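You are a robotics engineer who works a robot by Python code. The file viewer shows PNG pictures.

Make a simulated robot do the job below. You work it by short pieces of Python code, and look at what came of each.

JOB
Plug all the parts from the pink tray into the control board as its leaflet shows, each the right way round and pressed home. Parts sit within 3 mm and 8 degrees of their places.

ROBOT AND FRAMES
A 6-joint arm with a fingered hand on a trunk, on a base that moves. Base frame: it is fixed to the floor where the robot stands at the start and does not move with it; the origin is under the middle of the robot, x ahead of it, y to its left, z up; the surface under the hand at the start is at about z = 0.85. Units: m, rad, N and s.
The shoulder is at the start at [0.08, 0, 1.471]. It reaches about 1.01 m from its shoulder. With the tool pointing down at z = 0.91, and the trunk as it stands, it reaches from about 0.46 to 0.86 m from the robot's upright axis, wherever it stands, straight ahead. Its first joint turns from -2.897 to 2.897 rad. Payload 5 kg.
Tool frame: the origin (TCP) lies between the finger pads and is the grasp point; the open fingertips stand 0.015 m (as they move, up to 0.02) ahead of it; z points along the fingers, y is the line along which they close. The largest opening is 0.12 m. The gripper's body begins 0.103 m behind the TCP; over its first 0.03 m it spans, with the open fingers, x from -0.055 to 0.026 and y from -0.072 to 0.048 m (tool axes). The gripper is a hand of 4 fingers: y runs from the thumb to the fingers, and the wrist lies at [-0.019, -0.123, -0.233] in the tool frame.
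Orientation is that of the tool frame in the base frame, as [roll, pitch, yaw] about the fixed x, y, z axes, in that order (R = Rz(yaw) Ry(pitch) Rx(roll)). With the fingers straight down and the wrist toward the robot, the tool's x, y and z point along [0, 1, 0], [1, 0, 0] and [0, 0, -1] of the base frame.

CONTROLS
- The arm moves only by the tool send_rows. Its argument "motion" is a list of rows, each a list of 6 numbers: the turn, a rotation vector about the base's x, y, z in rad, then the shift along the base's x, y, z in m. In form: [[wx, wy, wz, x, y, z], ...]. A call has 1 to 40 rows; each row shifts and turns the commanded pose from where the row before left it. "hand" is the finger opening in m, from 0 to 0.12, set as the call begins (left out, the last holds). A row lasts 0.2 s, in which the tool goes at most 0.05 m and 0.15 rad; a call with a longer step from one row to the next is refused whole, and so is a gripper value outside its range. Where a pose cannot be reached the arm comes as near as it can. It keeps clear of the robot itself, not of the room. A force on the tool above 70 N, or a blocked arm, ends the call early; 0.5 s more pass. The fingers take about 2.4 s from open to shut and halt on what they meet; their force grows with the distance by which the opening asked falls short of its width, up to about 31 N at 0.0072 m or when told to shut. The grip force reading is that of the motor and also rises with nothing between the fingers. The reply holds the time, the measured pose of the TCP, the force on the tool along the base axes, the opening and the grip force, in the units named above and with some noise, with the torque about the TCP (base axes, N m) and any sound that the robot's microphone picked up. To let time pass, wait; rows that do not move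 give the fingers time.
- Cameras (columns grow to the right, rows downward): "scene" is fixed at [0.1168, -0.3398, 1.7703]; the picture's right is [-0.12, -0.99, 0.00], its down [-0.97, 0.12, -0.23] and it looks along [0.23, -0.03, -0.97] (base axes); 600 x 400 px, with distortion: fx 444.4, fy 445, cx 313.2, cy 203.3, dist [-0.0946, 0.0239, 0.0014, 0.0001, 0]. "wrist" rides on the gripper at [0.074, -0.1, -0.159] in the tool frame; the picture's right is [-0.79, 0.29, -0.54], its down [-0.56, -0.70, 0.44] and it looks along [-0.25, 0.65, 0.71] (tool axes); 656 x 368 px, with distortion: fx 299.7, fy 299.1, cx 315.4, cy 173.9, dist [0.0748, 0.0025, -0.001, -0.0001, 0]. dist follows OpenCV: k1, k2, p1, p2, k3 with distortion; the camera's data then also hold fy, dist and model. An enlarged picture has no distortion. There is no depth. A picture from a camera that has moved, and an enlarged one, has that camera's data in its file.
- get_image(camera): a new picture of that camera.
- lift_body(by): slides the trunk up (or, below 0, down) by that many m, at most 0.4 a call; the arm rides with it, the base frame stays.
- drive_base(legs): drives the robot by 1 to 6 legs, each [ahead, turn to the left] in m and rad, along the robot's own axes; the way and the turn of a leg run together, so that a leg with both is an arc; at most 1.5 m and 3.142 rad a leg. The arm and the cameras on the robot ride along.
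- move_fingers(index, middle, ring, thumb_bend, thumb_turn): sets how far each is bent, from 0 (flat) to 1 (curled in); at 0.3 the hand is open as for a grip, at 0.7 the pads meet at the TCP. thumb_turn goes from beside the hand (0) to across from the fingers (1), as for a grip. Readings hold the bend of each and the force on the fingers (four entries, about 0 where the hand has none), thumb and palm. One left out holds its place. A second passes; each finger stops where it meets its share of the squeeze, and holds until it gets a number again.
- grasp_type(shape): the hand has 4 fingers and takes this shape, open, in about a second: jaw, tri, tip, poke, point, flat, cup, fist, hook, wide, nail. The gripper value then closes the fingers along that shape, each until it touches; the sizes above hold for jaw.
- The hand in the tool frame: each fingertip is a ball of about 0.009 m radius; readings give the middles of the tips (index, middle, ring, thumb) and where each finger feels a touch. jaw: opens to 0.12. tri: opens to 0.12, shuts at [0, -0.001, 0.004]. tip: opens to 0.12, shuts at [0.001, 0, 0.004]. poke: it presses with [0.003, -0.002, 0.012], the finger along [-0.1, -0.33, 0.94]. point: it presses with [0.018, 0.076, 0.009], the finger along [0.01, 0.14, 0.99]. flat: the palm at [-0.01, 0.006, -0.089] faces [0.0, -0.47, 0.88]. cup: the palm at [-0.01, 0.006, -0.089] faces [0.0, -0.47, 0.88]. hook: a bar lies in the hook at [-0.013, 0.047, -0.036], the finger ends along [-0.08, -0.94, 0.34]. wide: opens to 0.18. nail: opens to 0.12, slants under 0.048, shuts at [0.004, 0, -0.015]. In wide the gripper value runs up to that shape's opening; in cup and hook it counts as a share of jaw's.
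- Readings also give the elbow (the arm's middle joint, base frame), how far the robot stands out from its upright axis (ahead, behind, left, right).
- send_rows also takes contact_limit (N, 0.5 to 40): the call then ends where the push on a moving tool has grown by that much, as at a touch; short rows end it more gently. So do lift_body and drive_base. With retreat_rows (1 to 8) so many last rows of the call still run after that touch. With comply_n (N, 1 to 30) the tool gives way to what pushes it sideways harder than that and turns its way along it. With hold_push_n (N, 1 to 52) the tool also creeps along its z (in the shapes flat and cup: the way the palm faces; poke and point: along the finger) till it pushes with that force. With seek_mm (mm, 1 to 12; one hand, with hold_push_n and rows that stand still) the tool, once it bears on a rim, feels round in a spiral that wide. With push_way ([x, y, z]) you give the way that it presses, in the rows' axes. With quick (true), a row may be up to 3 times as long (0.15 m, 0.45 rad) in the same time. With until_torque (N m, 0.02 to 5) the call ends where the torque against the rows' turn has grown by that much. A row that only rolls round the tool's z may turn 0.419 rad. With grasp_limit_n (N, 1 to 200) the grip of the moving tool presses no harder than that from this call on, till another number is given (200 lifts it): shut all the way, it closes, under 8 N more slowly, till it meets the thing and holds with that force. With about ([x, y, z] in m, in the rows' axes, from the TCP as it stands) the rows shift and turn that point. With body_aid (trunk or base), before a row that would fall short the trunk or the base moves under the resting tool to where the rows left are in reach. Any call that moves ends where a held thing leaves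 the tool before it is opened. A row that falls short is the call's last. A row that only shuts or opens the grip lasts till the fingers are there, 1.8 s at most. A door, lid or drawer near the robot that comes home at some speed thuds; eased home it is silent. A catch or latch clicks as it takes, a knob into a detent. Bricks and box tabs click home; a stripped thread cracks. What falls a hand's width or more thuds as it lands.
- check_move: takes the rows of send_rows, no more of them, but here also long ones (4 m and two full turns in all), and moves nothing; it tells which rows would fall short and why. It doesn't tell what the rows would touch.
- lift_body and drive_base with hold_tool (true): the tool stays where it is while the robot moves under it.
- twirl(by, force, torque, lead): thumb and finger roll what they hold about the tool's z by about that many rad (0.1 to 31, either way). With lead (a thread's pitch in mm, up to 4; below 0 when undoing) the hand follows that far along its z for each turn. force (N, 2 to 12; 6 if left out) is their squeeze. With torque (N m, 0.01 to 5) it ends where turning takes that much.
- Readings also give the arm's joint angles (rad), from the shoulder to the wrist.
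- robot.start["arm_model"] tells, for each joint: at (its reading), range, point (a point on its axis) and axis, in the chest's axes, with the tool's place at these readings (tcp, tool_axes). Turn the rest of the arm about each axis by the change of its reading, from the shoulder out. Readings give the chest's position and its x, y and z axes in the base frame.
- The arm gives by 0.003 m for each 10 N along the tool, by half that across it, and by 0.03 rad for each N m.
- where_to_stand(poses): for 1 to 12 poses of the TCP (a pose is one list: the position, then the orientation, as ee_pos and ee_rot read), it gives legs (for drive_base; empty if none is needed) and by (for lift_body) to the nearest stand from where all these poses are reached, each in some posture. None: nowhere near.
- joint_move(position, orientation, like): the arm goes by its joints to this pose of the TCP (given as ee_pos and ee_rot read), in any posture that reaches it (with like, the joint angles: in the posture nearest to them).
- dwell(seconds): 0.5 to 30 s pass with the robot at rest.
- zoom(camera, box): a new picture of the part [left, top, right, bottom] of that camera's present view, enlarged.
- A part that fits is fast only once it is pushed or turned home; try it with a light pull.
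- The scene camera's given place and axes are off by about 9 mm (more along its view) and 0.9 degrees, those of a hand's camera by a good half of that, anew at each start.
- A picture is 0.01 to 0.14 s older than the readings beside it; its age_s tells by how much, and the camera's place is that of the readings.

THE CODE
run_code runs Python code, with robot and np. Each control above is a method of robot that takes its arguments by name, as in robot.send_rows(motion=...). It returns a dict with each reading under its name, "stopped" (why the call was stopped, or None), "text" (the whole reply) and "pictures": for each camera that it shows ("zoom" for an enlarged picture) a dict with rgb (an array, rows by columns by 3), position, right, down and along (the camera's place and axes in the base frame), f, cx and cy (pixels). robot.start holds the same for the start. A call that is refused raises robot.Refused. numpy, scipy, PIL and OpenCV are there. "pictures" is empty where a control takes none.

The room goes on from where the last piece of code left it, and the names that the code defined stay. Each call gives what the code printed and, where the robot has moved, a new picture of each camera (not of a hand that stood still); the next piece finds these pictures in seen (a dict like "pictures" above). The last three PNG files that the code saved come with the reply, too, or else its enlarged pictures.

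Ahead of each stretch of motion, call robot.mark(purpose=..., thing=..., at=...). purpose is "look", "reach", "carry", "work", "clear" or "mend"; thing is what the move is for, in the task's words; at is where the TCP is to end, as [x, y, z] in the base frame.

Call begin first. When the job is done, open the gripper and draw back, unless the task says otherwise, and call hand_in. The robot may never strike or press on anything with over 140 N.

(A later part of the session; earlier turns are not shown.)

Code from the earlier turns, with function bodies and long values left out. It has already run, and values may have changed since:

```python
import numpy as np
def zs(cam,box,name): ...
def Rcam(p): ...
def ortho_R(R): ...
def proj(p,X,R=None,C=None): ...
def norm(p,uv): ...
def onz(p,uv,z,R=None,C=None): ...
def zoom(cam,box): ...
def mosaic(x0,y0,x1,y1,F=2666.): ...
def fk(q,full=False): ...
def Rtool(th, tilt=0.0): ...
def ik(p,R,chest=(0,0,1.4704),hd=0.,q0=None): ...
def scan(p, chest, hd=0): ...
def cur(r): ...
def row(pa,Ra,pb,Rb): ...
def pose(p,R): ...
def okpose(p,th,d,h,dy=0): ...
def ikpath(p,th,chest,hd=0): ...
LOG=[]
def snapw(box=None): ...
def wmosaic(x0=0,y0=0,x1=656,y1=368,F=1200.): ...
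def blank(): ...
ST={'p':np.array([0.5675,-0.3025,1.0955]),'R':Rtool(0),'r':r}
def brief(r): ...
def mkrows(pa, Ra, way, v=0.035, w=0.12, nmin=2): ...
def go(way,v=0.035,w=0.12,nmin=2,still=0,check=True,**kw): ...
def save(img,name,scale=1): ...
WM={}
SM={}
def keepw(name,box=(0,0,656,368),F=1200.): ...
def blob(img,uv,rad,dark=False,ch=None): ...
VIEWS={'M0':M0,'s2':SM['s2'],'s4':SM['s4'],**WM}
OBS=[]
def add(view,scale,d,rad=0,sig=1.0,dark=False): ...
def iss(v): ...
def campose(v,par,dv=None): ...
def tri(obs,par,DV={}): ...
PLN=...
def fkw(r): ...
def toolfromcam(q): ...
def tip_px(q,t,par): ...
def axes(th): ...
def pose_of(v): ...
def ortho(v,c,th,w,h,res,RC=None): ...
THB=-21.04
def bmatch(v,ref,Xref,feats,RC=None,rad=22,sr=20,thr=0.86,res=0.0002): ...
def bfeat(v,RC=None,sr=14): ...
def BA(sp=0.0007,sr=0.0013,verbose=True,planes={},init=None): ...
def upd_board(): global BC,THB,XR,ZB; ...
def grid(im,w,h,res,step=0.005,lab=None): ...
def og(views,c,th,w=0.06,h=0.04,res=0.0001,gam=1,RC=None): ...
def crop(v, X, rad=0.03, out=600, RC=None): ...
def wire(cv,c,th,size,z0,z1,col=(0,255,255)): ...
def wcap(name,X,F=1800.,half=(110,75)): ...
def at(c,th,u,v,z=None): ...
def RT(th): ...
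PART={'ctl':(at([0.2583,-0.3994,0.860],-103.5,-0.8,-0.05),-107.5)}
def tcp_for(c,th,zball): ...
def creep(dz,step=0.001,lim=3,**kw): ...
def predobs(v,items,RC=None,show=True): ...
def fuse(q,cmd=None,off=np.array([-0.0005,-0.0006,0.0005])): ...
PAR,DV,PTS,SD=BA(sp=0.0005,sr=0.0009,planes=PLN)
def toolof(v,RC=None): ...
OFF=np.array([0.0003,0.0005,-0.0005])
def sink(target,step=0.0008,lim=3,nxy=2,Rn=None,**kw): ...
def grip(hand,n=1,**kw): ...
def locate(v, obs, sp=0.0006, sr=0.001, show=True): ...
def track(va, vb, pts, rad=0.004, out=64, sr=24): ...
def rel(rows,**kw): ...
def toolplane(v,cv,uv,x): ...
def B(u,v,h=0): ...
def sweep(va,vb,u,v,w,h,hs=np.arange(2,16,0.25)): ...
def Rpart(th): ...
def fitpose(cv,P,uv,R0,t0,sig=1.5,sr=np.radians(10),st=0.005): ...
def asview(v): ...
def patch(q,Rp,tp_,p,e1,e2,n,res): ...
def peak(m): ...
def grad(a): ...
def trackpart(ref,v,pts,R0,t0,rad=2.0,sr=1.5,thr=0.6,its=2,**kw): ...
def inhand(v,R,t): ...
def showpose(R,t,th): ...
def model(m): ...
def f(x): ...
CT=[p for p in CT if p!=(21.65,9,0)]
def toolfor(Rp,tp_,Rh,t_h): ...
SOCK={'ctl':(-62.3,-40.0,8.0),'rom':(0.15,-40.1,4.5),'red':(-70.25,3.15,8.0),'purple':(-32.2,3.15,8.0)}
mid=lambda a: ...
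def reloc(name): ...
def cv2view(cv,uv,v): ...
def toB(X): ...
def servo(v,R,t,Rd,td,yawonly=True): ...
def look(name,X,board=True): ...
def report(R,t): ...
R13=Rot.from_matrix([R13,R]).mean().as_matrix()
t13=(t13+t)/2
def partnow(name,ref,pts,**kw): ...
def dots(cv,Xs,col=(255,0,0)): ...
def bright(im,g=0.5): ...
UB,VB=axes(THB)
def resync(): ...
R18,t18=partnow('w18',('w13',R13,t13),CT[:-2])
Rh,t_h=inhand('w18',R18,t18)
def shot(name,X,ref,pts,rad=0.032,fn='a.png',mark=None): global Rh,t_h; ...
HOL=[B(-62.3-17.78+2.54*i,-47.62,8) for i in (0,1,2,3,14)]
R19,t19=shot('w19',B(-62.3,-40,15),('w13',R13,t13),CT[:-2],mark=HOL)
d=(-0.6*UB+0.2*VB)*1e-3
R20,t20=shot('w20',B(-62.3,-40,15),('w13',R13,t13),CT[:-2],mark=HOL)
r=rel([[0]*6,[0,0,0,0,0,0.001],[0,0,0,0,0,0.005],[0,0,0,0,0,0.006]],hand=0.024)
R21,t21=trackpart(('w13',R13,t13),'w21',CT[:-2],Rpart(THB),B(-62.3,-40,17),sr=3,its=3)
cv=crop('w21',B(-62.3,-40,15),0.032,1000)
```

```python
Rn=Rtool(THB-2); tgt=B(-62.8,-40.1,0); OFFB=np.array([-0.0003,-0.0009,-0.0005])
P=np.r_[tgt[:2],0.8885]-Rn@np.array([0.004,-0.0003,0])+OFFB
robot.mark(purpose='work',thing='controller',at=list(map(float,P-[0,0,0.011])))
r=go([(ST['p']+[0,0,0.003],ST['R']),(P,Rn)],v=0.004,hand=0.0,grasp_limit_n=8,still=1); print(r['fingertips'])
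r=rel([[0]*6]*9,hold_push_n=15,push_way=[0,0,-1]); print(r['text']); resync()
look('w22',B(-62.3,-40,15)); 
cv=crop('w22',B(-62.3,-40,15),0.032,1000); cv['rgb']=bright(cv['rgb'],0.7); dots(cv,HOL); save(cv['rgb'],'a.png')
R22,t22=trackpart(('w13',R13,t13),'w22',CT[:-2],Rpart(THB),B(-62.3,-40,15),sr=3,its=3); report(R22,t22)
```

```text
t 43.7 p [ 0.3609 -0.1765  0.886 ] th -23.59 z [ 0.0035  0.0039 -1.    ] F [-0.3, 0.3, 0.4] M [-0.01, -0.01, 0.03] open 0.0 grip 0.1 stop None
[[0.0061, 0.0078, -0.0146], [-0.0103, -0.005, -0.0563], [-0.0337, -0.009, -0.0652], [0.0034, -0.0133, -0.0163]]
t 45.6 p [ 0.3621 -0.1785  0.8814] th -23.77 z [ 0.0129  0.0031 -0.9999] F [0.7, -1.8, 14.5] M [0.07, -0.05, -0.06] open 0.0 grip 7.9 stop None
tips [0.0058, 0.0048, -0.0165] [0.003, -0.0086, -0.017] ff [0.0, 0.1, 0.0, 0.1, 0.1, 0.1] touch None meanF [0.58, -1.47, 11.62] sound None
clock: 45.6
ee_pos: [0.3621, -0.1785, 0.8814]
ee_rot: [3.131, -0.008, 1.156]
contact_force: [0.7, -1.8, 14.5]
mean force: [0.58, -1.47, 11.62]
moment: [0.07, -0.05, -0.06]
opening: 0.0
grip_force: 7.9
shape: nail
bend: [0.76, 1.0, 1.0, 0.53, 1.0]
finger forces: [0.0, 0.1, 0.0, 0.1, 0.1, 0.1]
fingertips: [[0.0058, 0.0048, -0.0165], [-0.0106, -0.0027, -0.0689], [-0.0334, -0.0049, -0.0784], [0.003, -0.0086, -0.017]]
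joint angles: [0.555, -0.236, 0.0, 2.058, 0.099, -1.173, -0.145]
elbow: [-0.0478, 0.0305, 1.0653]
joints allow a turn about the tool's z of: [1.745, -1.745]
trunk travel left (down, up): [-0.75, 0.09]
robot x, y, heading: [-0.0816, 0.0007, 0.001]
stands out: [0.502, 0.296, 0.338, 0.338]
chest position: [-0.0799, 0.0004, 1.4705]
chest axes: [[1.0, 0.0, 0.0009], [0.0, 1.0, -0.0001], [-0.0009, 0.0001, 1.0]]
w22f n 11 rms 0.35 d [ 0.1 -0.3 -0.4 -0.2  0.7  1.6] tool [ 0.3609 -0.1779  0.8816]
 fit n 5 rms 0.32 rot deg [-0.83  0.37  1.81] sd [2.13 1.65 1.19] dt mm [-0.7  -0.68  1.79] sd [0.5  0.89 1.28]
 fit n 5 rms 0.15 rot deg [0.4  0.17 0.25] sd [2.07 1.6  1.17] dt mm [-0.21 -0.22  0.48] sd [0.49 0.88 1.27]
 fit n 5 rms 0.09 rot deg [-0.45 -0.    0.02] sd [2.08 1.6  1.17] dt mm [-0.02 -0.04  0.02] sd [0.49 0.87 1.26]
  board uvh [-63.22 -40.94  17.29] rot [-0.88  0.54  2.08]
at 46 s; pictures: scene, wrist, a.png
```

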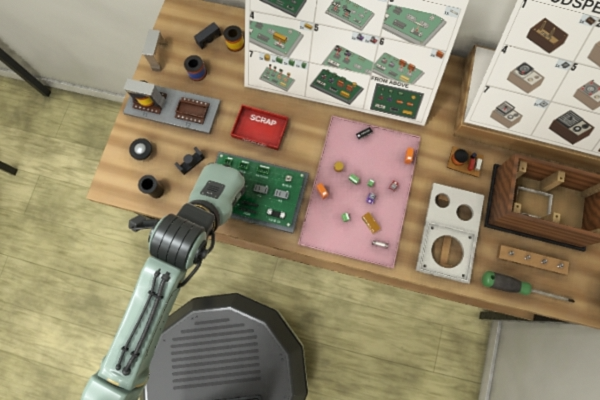

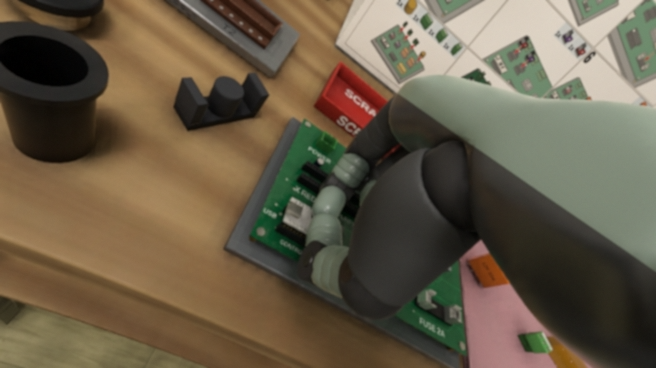

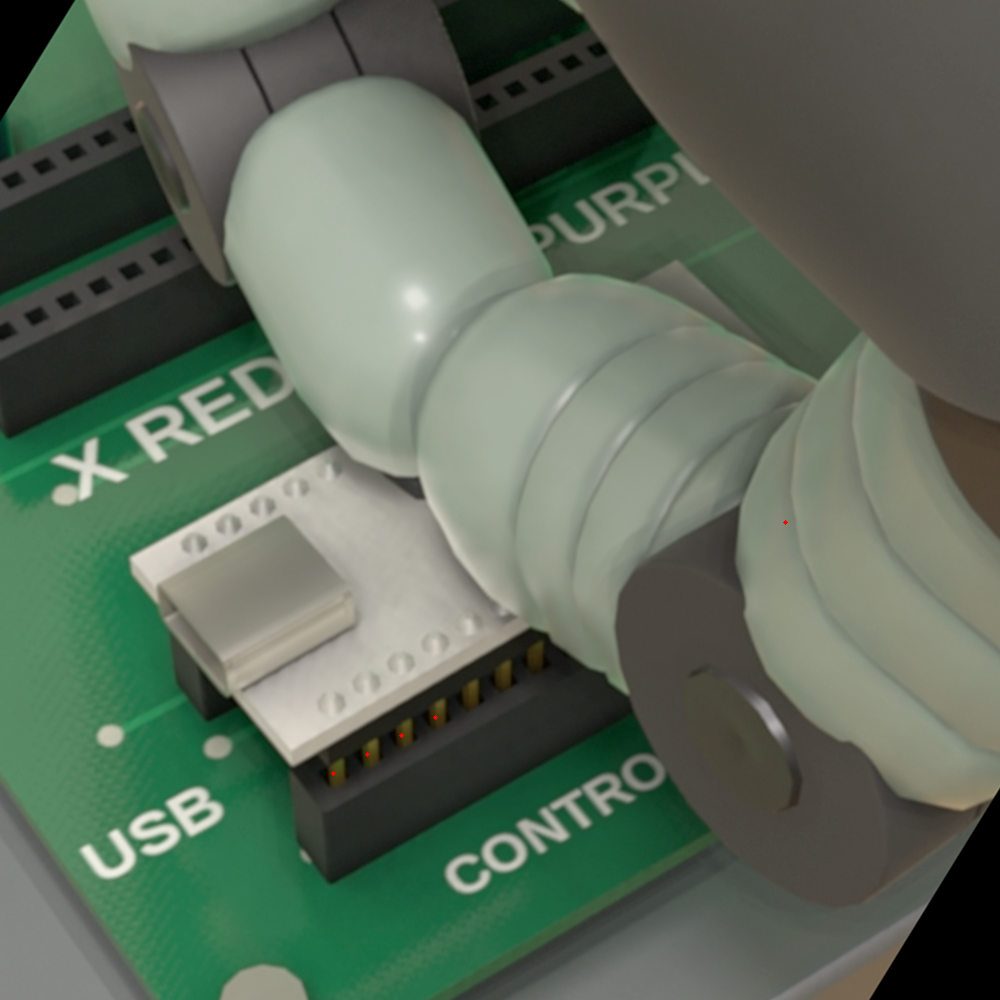

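```python
r=rel([[0]*6]*8,hold_push_n=24,push_way=[0,0,-1]); print(r['text']); resync()
look('w23',B(-62.3,-40,15)); 
cv=crop('w23',B(-62.3,-40,15),0.032,1000); cv['rgb']=bright(cv['rgb'],0.7); dots(cv,HOL); save(cv['rgb'],'a.png')
```

```text
t 47.4 p [ 0.3606 -0.1781  0.8758] th -23.72 z [ 0.0169  0.0046 -0.9998] F [-1.2, -0.5, 24.2] M [0.15, -0.05, -0.05] open 0.0 grip 8.0 stop None
tips [0.0066, 0.0054, -0.0171] [0.0034, -0.0089, -0.0176] ff [0.0, 0.1, 0.1, 0.1, 20.1, 0.0] touch [None, None, None, [0.0036, -0.006, -0.0107]] meanF [-0.62, -0.94, 20.17] sound None
clock: 47.4
ee_pos: [0.3606, -0.1781, 0.8758]
ee_rot: [3.128, -0.011, 1.157]
contact_force: [-1.2, -0.5, 24.2]
mean force: [-0.62, -0.94, 20.17]
moment: [0.15, -0.05, -0.05]
opening: 0.0
grip_force: 8.0
shape: nail
bend: [0.77, 1.0, 1.0, 0.52, 1.0]
finger forces: [0.0, 0.1, 0.1, 0.1, 20.1, 0.0]
fingertips: [[0.0066, 0.0054, -0.0171], [-0.0106, -0.0027, -0.0689], [-0.0334, -0.0049, -0.0784], [0.0034, -0.0089, -0.0176]]
touch: [-, -, -, [0.0036, -0.006, -0.0107]]
joint angles: [0.557, -0.237, 0.0, 2.04, 0.105, -1.154, -0.148]
elbow: [-0.0486, 0.0267, 1.0646]
joints allow a turn about the tool's z of: [1.745, -1.745]
trunk travel left (down, up): [-0.75, 0.09]
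robot x, y, heading: [-0.0816, 0.0007, 0.001]
stands out: [0.502, 0.296, 0.338, 0.338]
chest position: [-0.0814, 0.0012, 1.4711]
chest axes: [[1.0, 0.0, 0.0017], [0.0, 1.0, -0.0006], [-0.0017, 0.0006, 1.0]]
heard: snap
w23f n 10 rms 0.37 d [-0.1 -0.3 -0.5  0.3  0.4  2.9] tool [ 0.361  -0.178   0.8768]
at 47 s; pictures: scene, wrist, a.png
```

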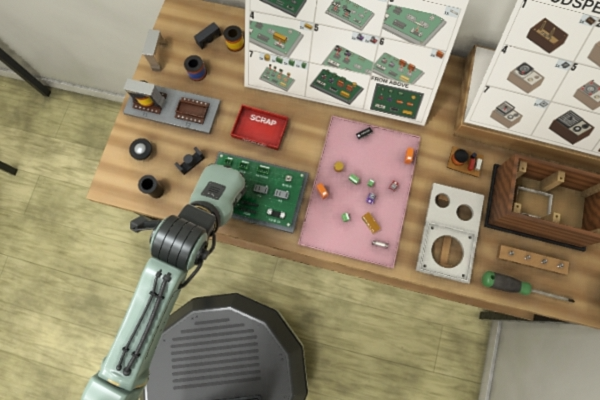

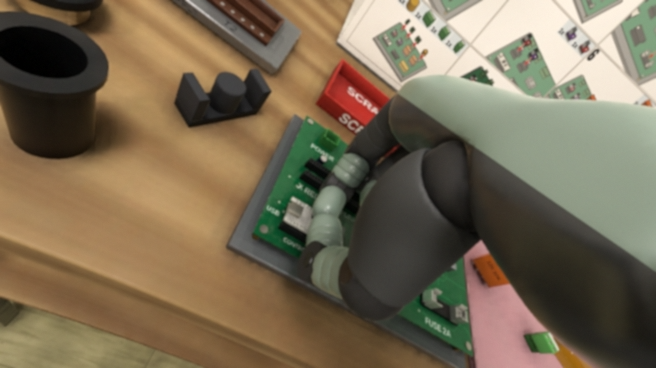

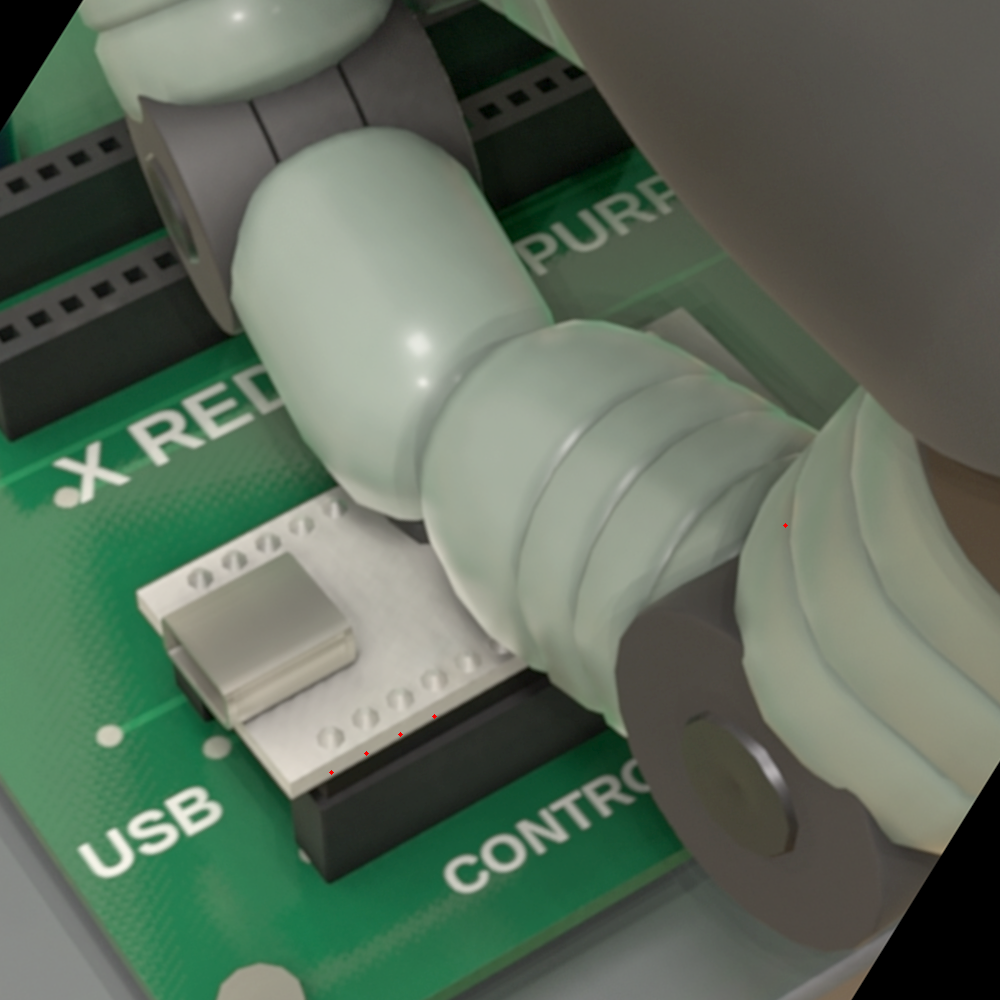

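```python
print(PTS['rom'])
save(np.vstack([og(['s4','w3'],[0.4795,-0.4985,0.8614],19.5,0.07,0.07),]),'a.png')
# leaflet plane
L={}
k=2369/2208
for n,(a,vb,b) in dict(l7=((982,358),'w2',(427,20)),l6=((1633,267),'w2',(912,96)),lbl=((856,525),'w2',(253,144)),lbr=((1871,746),'w3',(660,141)),lk=((1810,586),'w3',(628,19)),lf=((2052,87),'w2',(1147,53))).items():
    X=tri([('M0',np.array(a)*k),(vb,np.array(b)/0.6)],PAR,DV); L[n]=X; print(n,X,toB(X).round(0))
print('rom',toB(PTS['rom']))
for n in ('tFL','tFR','tNL','sc1','sc2','sc4'): print(n,toB(PTS[n]).round(1))
save(np.hstack([crop('w4',[0.4795,-0.4985,0.858],0.03,600)['rgb'],crop('w3',[0.4795,-0.4985,0.858],0.03,600)['rgb']]),'b.png')
```

```text
[ 0.4738 -0.4858  0.8614]
l7 [ 0.6528 -0.3058  0.9281] [-45. 280.  56.]
l6 [ 0.6121 -0.5395  1.0048] [188. 326. 133.]
lbl [ 0.6308 -0.244   0.8526] [-94. 237. -19.]
lbr [ 0.4838 -0.6385  0.8535] [327. 243. -18.]
lk [ 0.5281 -0.6087  0.9114] [283. 273.  40.]
lf [ 0.6122 -0.6646  1.0808] [304. 372. 209.]
rom [187.8912 178.1378 -10.3609]
tFL [118.9 212.8 -16.6]
tFR [322.8 211.9 -15.4]
tNL [118.8 -87.7 -15.6]
sc1 [-82.8 185.   -5.7]
sc2 [ 26.6 180.   -5.7]
sc4 [-86.3 108.7  -3.2]
at 47 s; pictures: a.png, b.png
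```

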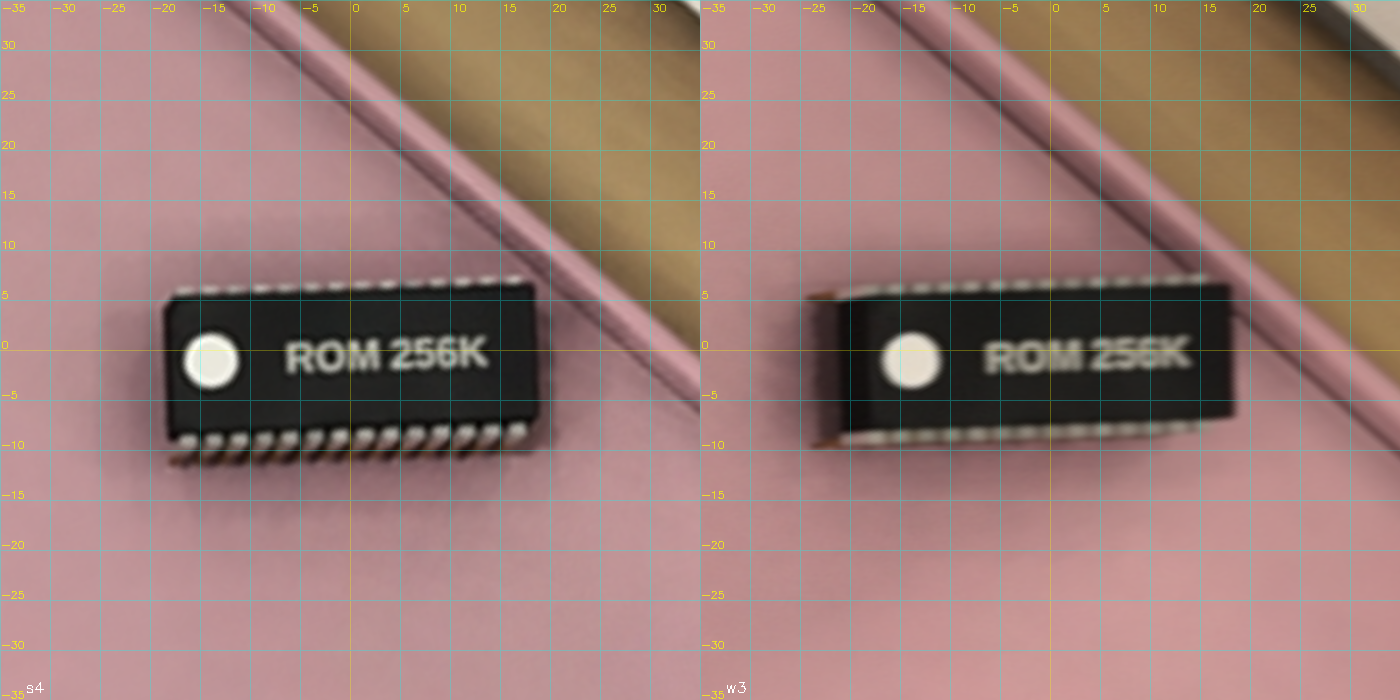

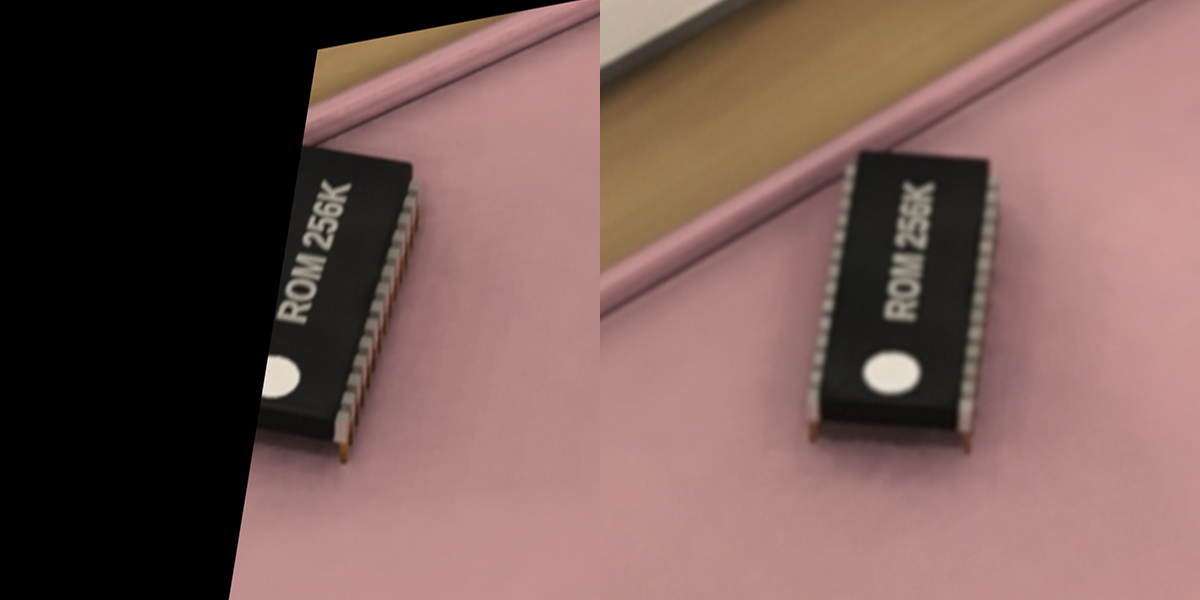

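```python
cR=at([0.4795,-0.4985,0.8612],19.5,0,-0.7); thR=21.3; PART['rom']=(cR,thR)
NAILC=np.array([0.004,-0.001,0])
def nailpose(c,th,z): 
    R=Rtool(th-2.0); return np.r_[c[:2],z]-R@NAILC+OFF,R
OFF=np.array([0.0,0.0,-0.0005])
Pg,Rg=nailpose(cR,thR,0.8478)
for h in (-0.04,-0.05,-0.06,-0.07):
    q,e,m=ikpath(Pg,thR-2,np.array([-0.08,0,1.4704+h])); print(h,q.round(2),round(e,4),round(m,2))
hover=Pg+[0,0,0.06+0.014]
print(robot.check_move(motion=mkrows(ST['p'],ST['R'],[(ST['p']+[0,0,0.04],ST['R']),(hover,Rg),(hover-[0,0,0.02],Rg)]))['text'])
robot.mark(purpose='reach',thing='ROM',at=list(map(float,Pg)))
p0_=ST['p'].copy()
r=go([(p0_+[0,0,0.03],ST['R']),(p0_*0.85+hover*0.15+[0,0,0.04],Rtool(-17)),(hover,Rg)],hand=0.022,still=1)
q=keepw('w24f',(0,0,520,368)); VIEWS['w24f']=q; fuse(q,ST['p'],-OFF); save(q['rgb'],'a.png',0.6)
SM['s24']=mosaic(195,140,315,240); VIEWS['s24']=SM['s24']; save(SM['s24']['rgb'],'b.png')
```

```text
-0.04 [ 0.98  0.99  0.    0.21  0.7  -1.11 -1.61] 0.005 0.17
-0.05 [ 0.99  1.01  0.    0.21  0.7  -1.13 -1.6 ] 0.0021 0.17
-0.06 [ 0.99  0.97  0.    0.32  0.68 -1.2  -1.55] 0.0 0.29
-0.07 [ 0.99  0.92  0.    0.45  0.66 -1.26 -1.49] 0.0 0.42
would fall short: row 14 (row 14: the arm is stretched; short by 0.007 m and 0.0 rad; the last pose is in reach with the trunk moved by -0.05 m; with body_aid the robot looks for a place from which the rows are in reach)
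fingertips at the last pose, as now bent (base frame): [[0.484, -0.494, 0.912], [0.482, -0.513, 0.964], [0.487, -0.534, 0.973], [0.472, -0.502, 0.913]]
t 50.9 p [ 0.4794 -0.5012  0.9161] th 18.86 z [-0.0001  0.0052 -1.    ] F [0.0, 0.6, 0.6] M [-0.03, -0.02, -0.03] open 0.0229 grip 0.0 stop None
at 51 s; pictures: scene, wrist, a.png, b.png
```

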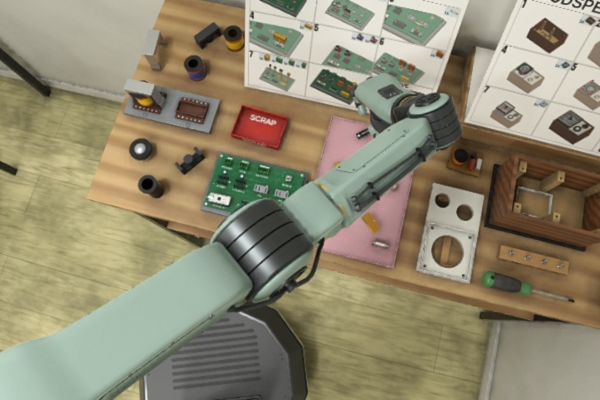

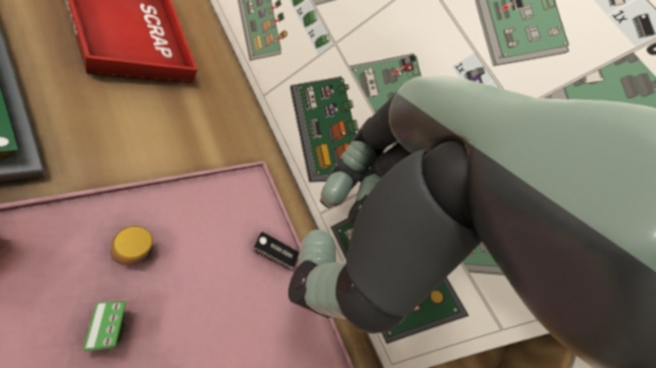

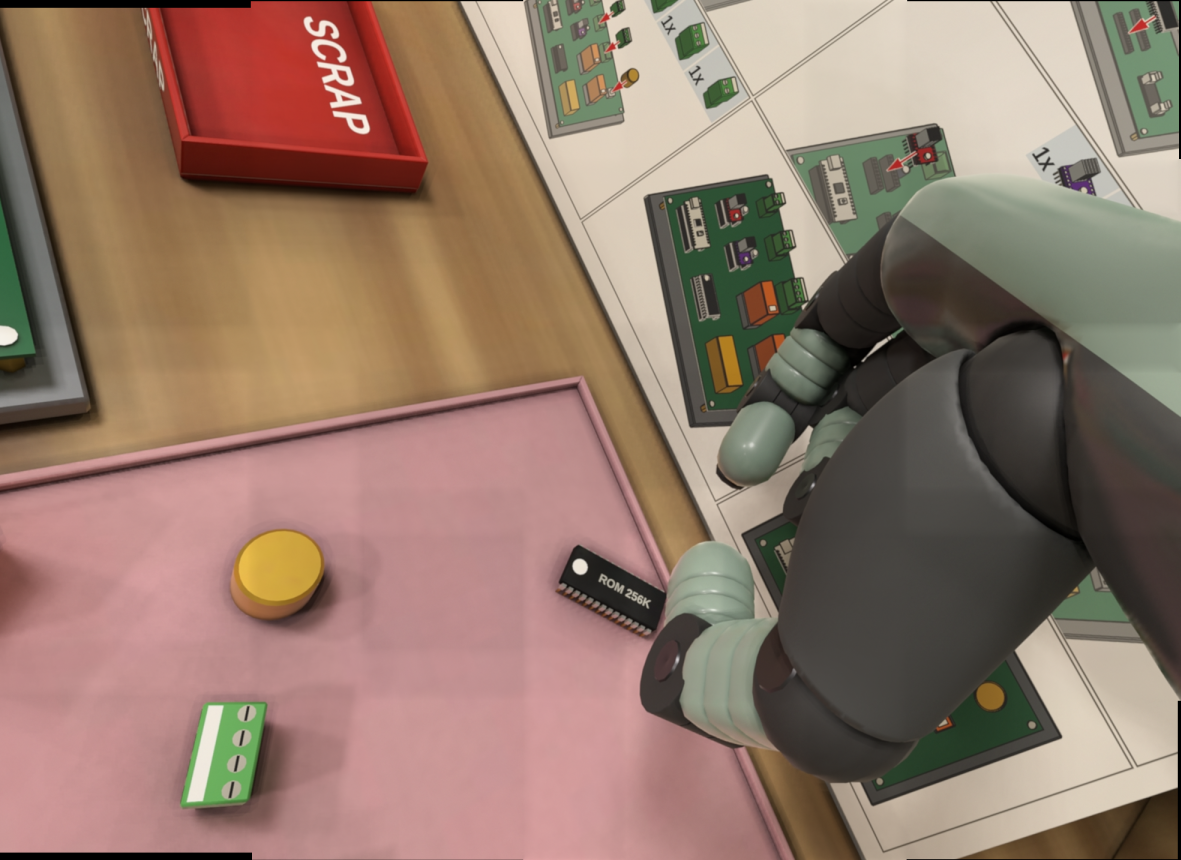

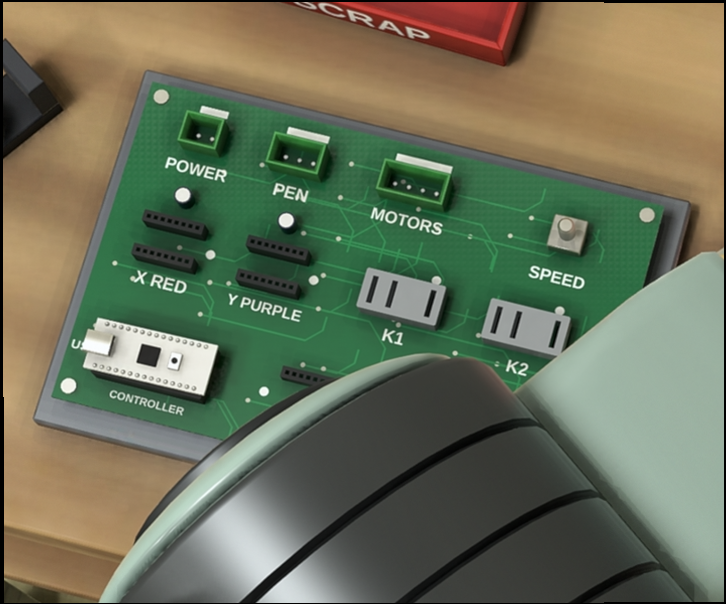

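```python
fuse(WM['w24f'])
add('w24f',.6,dict(rom=(580,566)),rad=30,sig=0.8)
add('w24f',.6,dict(p4a=(246,713),p4d=(231,789),tFL=(584,376),sc2=(427,160)),sig=2)
add('w24f',.6,dict(knob=(281,567)),sig=2); add('w4',.6,dict(knob=(154,337)),sig=2.5); add('w3',.6,dict(knob=(521,362)),sig=2); add('s4',1,dict(knob=(903,403)),sig=1)
add('w24f',.6,dict(lbr=(1238,0)) if False else {},sig=2)
for v in ('w13f','w21f'):
    for n,uv in bfeat(v).items(): OBS.append((v,n,uv,0.8))
PARold=PAR.copy(); DVold=dict(DV)
PAR,DVn,PTS,SD=BA(sp=0.0006,sr=0.001,planes=PLN); DV.update(DVn); upd_board()
for n in ('rom','knob','rel1','p4a','chip','ppot','rpot'): print(n,PTS[n],SD[n])
print(toolof('w24f')[0],ST['p'],fkw(ST['r'])[0])
save(og(['s4','w24f'],cR,thR,0.06,0.05),'a.png')
```

```text
cost 22.02371914606129 256
scene [ 0.0074 -0.0005 -0.0008  0.0007  0.0004 -0.0075] [0.0024 0.0022 0.0014 0.0021 0.0023 0.0016]
wrist [ 0.0039 -0.0038 -0.0011  0.0007  0.0048 -0.0045] [0.0014 0.0015 0.0012 0.0005 0.0005 0.0007]
M0 35 rms 0.40 [0. 0. 0. 0. 0. 0.] []
s2 15 rms 0.83 [0. 0. 0. 0. 0. 0.] []
s4 19 rms 0.25 [0. 0. 0. 0. 0. 0.] []
w0 7 rms 1.14 [-0.1 -0.   0.2  0.   0.  -0. ] []
w1 12 rms 0.95 [-0.6  0.2 -0.1 -0.1 -0.6 -0.6] []
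w13f 8 rms 0.24 [ 0.4 -0.4 -0.3 -0.  -0.   0. ] []
w2 35 rms 0.54 [-0.1 -0.4  0.3  0.2 -0.  -0. ] []
w21f 13 rms 0.22 [-0.2  0.   0.1 -0.3  0.6  0.1] []
w24f 6 rms 1.15 [-0.1  0.1  0.1 -0.1  0.2 -0. ] []
w3 24 rms 0.54 [ 0.3 -0.1  0.3  0.5 -0.2  0.4] []
w4 19 rms 0.95 [ 0.1  0.1 -0.2 -0.6  0.2  0.2] []
w5f 14 rms 0.61 [-0.1 -0.1 -0.1  0.3 -0.2 -0. ] []
board [ 0.3762 -0.2459  0.8728] -21.236462108303243 0.9935206276382755
rom [ 0.4739 -0.485   0.8625] [0.0005 0.0005 0.001 ]
knob [ 0.4079 -0.4314  0.8678] [0.0004 0.0005 0.0011]
rel1 [ 0.3466 -0.3919  0.8851] [0.0004 0.0004 0.0009]
p4a [ 0.3815 -0.4555  0.8741] [0.0004 0.0005 0.0009]
chip [ 0.2608 -0.3977  0.8643] [0.0004 0.0004 0.0009]
ppot [ 0.3232 -0.4856  0.8653] [0.0004 0.0005 0.0009]
rpot [ 0.3567 -0.5473  0.8646] [0.0005 0.0009 0.0011]
[ 0.4801 -0.5008  0.9155] [ 0.4811 -0.5022  0.9213] [ 0.4813 -0.5009  0.9155]
at 51 s; pictures: a.png
```

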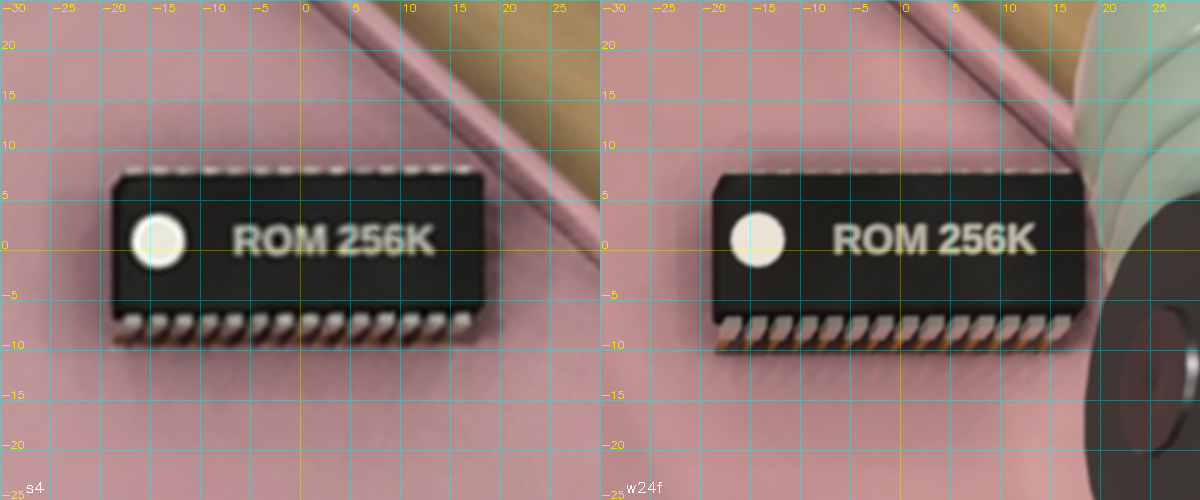

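```python
cR=at(cR,thR,-0.5,0.6,0.8622); PART['rom']=(cR,thR)
SOCK={k:(v[0]*0.9972,v[1]*0.9972,v[2]) for k,v in SOCK.items()}
OFF=np.zeros(3); ST['p']=toolof('w24f')[0].copy()
Pg,Rg=nailpose(cR,thR,0.8482); print(Pg,ST['p'])
def lift(by,**kw):
    r=robot.lift_body(by=by,**kw); ST['r']=r; LOG.append({k:v for k,v in r.items() if k!='pictures'}); brief(r)
    if not kw.get('hold_tool'): ST['p']=ST['p']+[0,0,by]
    return r
r=lift(-0.060)
if not r['stopped'] and np.linalg.norm(r['contact_force'])<3:
    r=sink(Pg-[0,0,0.003],step=0.0012,lim=2.5); print(r['text'])
q=wcap('w25',cR); fuse(q); save(crop('w25',cR,0.035,900)['rgb'],'a.png'); save(og(['w25'],cR,thR),'b.png'); print(toolof('w25')[0])
```

```text
[ 0.4815 -0.5015  0.8482] [ 0.4801 -0.5008  0.9155]
t 52.2 p [ 0.4806 -0.5012  0.8573] th 18.86 z [-0.0001  0.0052 -1.    ] F [-0.3, 1.0, 1.2] M [0.0, -0.02, 0.0] open 0.0229 grip 0.1 stop None
t 54.5 p [ 0.4818 -0.5015  0.8489] th 18.75 z [ 0.0018  0.0059 -1.    ] F [-1.1, -0.2, 2.3] M [-0.01, -0.07, 0.02] open 0.0226 grip 0.0 stop stopped in row 9: the force on the tool changed by as much as was asked; the commanded pose now lies on the row's line, as far along as the tool got
clock: 54.5
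ee_pos: [0.4818, -0.5015, 0.8489]
ee_rot: [3.138, -0.005, 1.898]
contact_force: [-1.1, -0.2, 2.3]
moment: [-0.01, -0.07, 0.02]
opening: 0.0226
grip_force: 0.0
shape: nail
bend: [0.72, 0.93, 0.95, 0.48, 1.0]
finger forces: [2.4, 0.0, 0.1, 0.1, 0.1, 0.0]
fingertips: [[0.0038, 0.0197, -0.0155], [-0.0126, -0.0044, -0.056], [-0.032, -0.0095, -0.0659], [0.0025, -0.0213, -0.0161]]
touch: [[-0.0019, 0.0238, -0.0085], -, -, -]
joint angles: [0.986, 0.953, 0.0, 0.356, 0.675, -1.211, -1.527]
elbow: [0.1956, -0.2966, 1.2075]
joints allow a turn about the tool's z of: [2.443, 0.0]
trunk travel left (down, up): [-0.691, 0.149]
robot x, y, heading: [-0.0816, 0.0007, 0.001]
stands out: [0.63, 0.296, 0.338, 0.616]
chest position: [-0.0808, 0.0005, 1.4107]
chest axes: [[1.0, 0.0, 0.0002], [0.0, 1.0, 0.0], [-0.0002, 0.0, 1.0]]
stopped in row 9: the force on the tool changed by as much as was asked; the commanded pose now lies on the row's line, as far along as the tool got
[ 0.4812 -0.5012  0.8489]
at 55 s; pictures: scene, wrist, a.png, b.png
```

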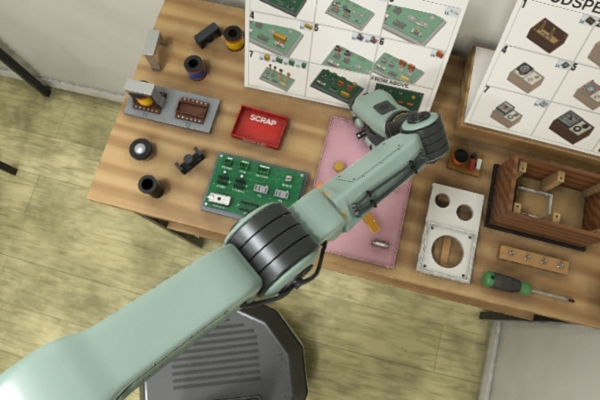

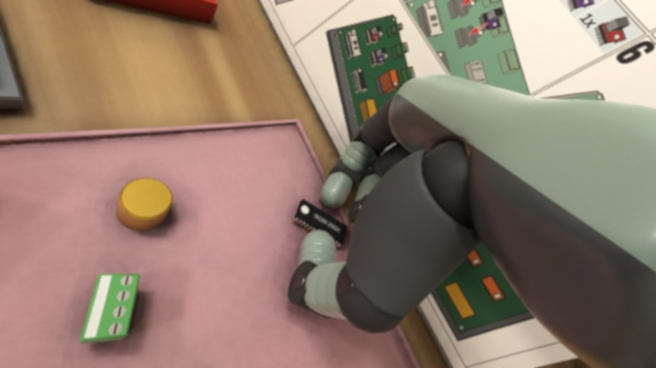

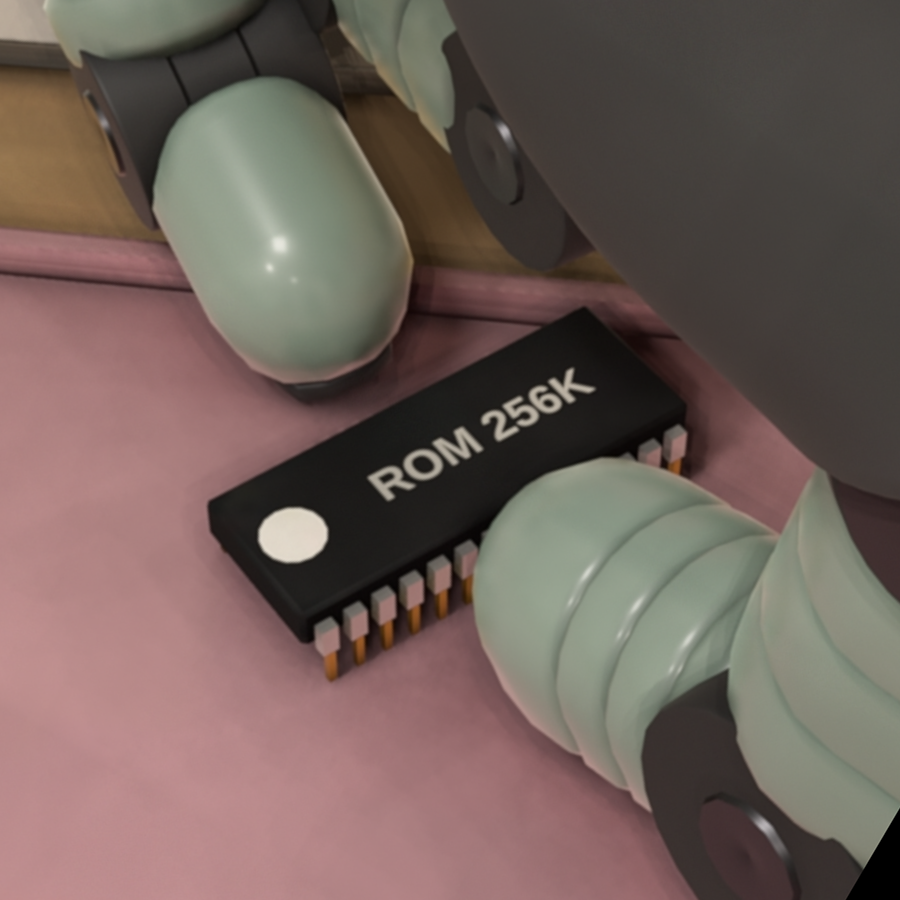

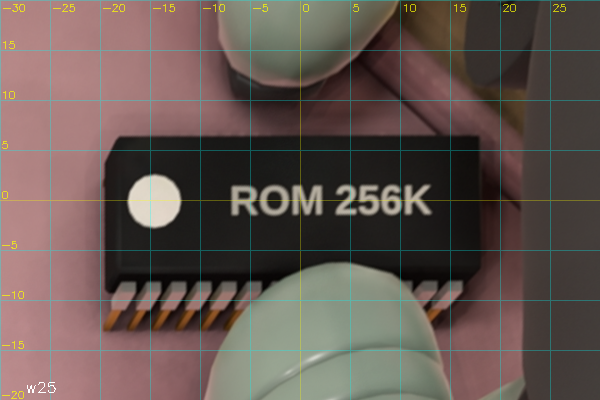

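```python
r=grip(0.0185,n=3,hold_push_n=4)
r=grip(0.0,grasp_limit_n=6,hold_push_n=4); print(r['text'])
q=wcap('w26',cR); fuse(q); save(crop('w26',cR,0.035,900)['rgb'],'a.png'); print(toolof('w26')[0])
```

```text
t 55.6 p [ 0.4821 -0.5032  0.8488] th 18.86 z [-0.0001  0.0052 -1.    ] F [-0.9, -0.2, 3.1] M [0.01, -0.04, 0.03] open 0.0152 grip 3.0 stop None
tips [0.0047, 0.0149, -0.0158] [0.0025, -0.0152, -0.0186] ff [2.0, 0.0, 0.1, 0.0, 2.0, 0.1] touch [[0.0038, 0.0109, -0.0139], None, None, [0.0043, -0.0083, -0.0152]]
t 56.3 p [ 0.4825 -0.5033  0.8489] th 18.86 z [ 0.0018  0.0059 -1.    ] F [-0.3, 1.1, 4.9] M [0.02, 0.0, 0.02] open 0.013 grip 6.0 stop None
tips [0.0045, 0.0144, -0.0156] [0.0033, -0.0156, -0.0168] ff [5.8, 0.0, 0.0, 0.1, 5.4, 0.1] touch [[0.0025, 0.0103, -0.011], None, None, [0.0025, -0.0076, -0.0135]]
clock: 56.3
ee_pos: [0.4825, -0.5033, 0.8489]
ee_rot: [3.138, -0.005, 1.9]
contact_force: [-0.3, 1.1, 4.9]
moment: [0.02, 0.0, 0.02]
opening: 0.013
grip_force: 6.0
shape: nail
bend: [0.74, 1.0, 1.0, 0.48, 1.0]
finger forces: [5.8, 0.0, 0.0, 0.1, 5.4, 0.1]
fingertips: [[0.0045, 0.0144, -0.0156], [-0.0102, -0.0029, -0.0681], [-0.0321, -0.0051, -0.0768], [0.0033, -0.0156, -0.0168]]
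touch: [[0.0025, 0.0103, -0.011], -, -, [0.0025, -0.0076, -0.0135]]
joint angles: [0.986, 0.984, 0.0, 0.283, 0.686, -1.18, -1.555]
elbow: [0.1974, -0.3014, 1.2196]
joints allow a turn about the tool's z of: [2.443, 0.0]
trunk travel left (down, up): [-0.691, 0.149]
robot x, y, heading: [-0.0816, 0.0007, 0.001]
stands out: [0.626, 0.296, 0.338, 0.616]
chest position: [-0.08, -0.0004, 1.4117]
chest axes: [[1.0, 0.0001, 0.0004], [-0.0001, 1.0, -0.0003], [-0.0004, 0.0003, 1.0]]
[ 0.4817 -0.5025  0.848 ]
at 56 s; pictures: scene, wrist, a.png
```

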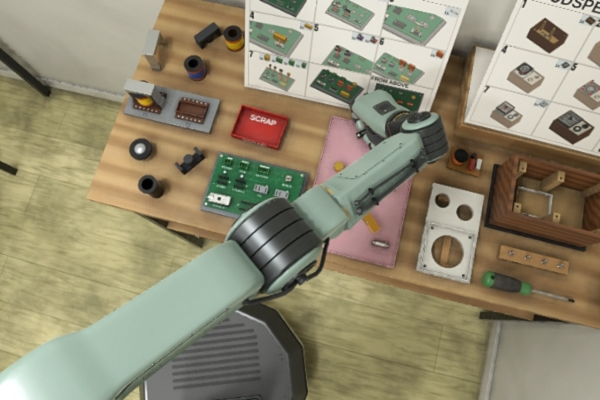

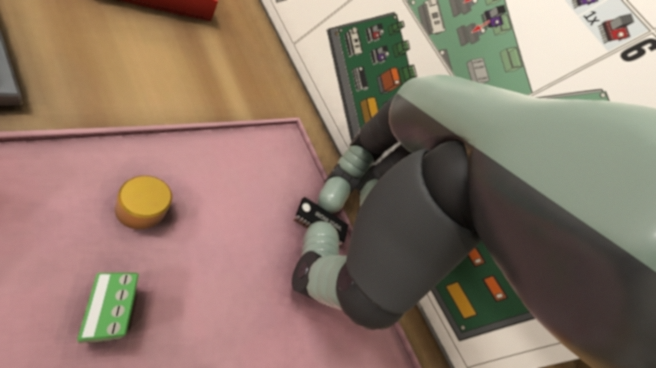

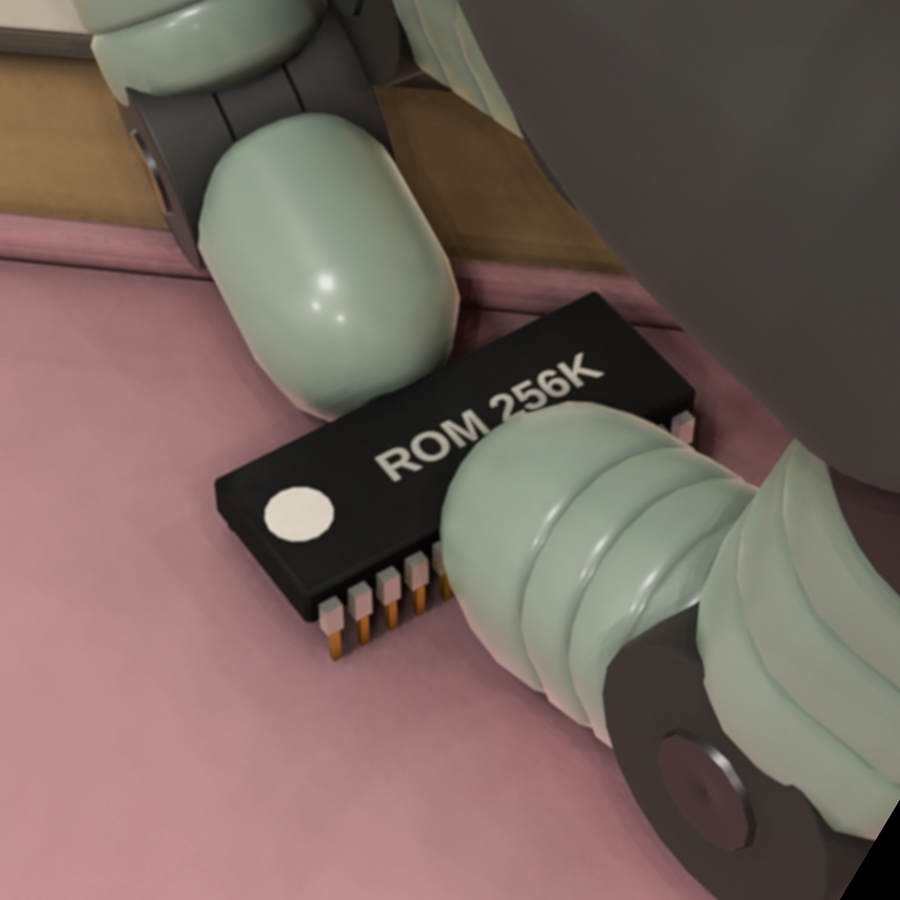

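```python
q=keepw('w26f',(0,0,400,368)); VIEWS['w26f']=q; fuse(q)
TP2=[PTS[n] for n in ('p4a','p4d','tFL','sc2')]+[PTS['knob']+[0.007,0,0],PTS['knob']+[0,0.007,0],PTS['knob']-[0,0.007,0]]
locate('w26f',track('w24f','w26f',TP2)); DV['w26']=DV['w26f']
save(og(['w26'],cR,thR,0.06,0.04,0.00006),'b.png')
ST['p']=toolof('w26')[0]-[0,0,0.002]
robot.mark(purpose='carry',thing='ROM',at=list(map(float,B(0.15,-40,0)+[0,0,0.0])))
r=rel([[0,0,0,0,0,0.002]]*4+[[0]*6]*2)
q=wcap('w27',cR); fuse(q); save(crop('w27',cR+[0,0,0.006],0.035,900)['rgb'],'a.png'); print(toolof('w27')[0],ST['p'])
```

```text
w26f n 6 rms 1.05 d [-0.3 -0.5  0.5  0.2  0.5 -1.4] tool [ 0.482  -0.5021  0.8467]
t 57.7 p [ 0.4809 -0.5021  0.8532] th 18.75 z [-0.0001  0.0052 -1.    ] F [-0.2, 0.8, -0.2] M [0.01, 0.02, 0.01] open 0.0118 grip 5.9 stop None
tips [0.0045, 0.0144, -0.0156] [0.0033, -0.0156, -0.0168] ff [3.8, 0.1, 0.1, 0.1, 3.5, 0.0] touch [[0.003, 0.0077, -0.0111], None, None, [0.0016, -0.0091, -0.0119]] meanF [0.27, -0.01, -0.18] sound None
[ 0.4811 -0.5019  0.8533] [ 0.482  -0.5021  0.8527]
at 58 s; pictures: scene, wrist, b.png, a.png
```

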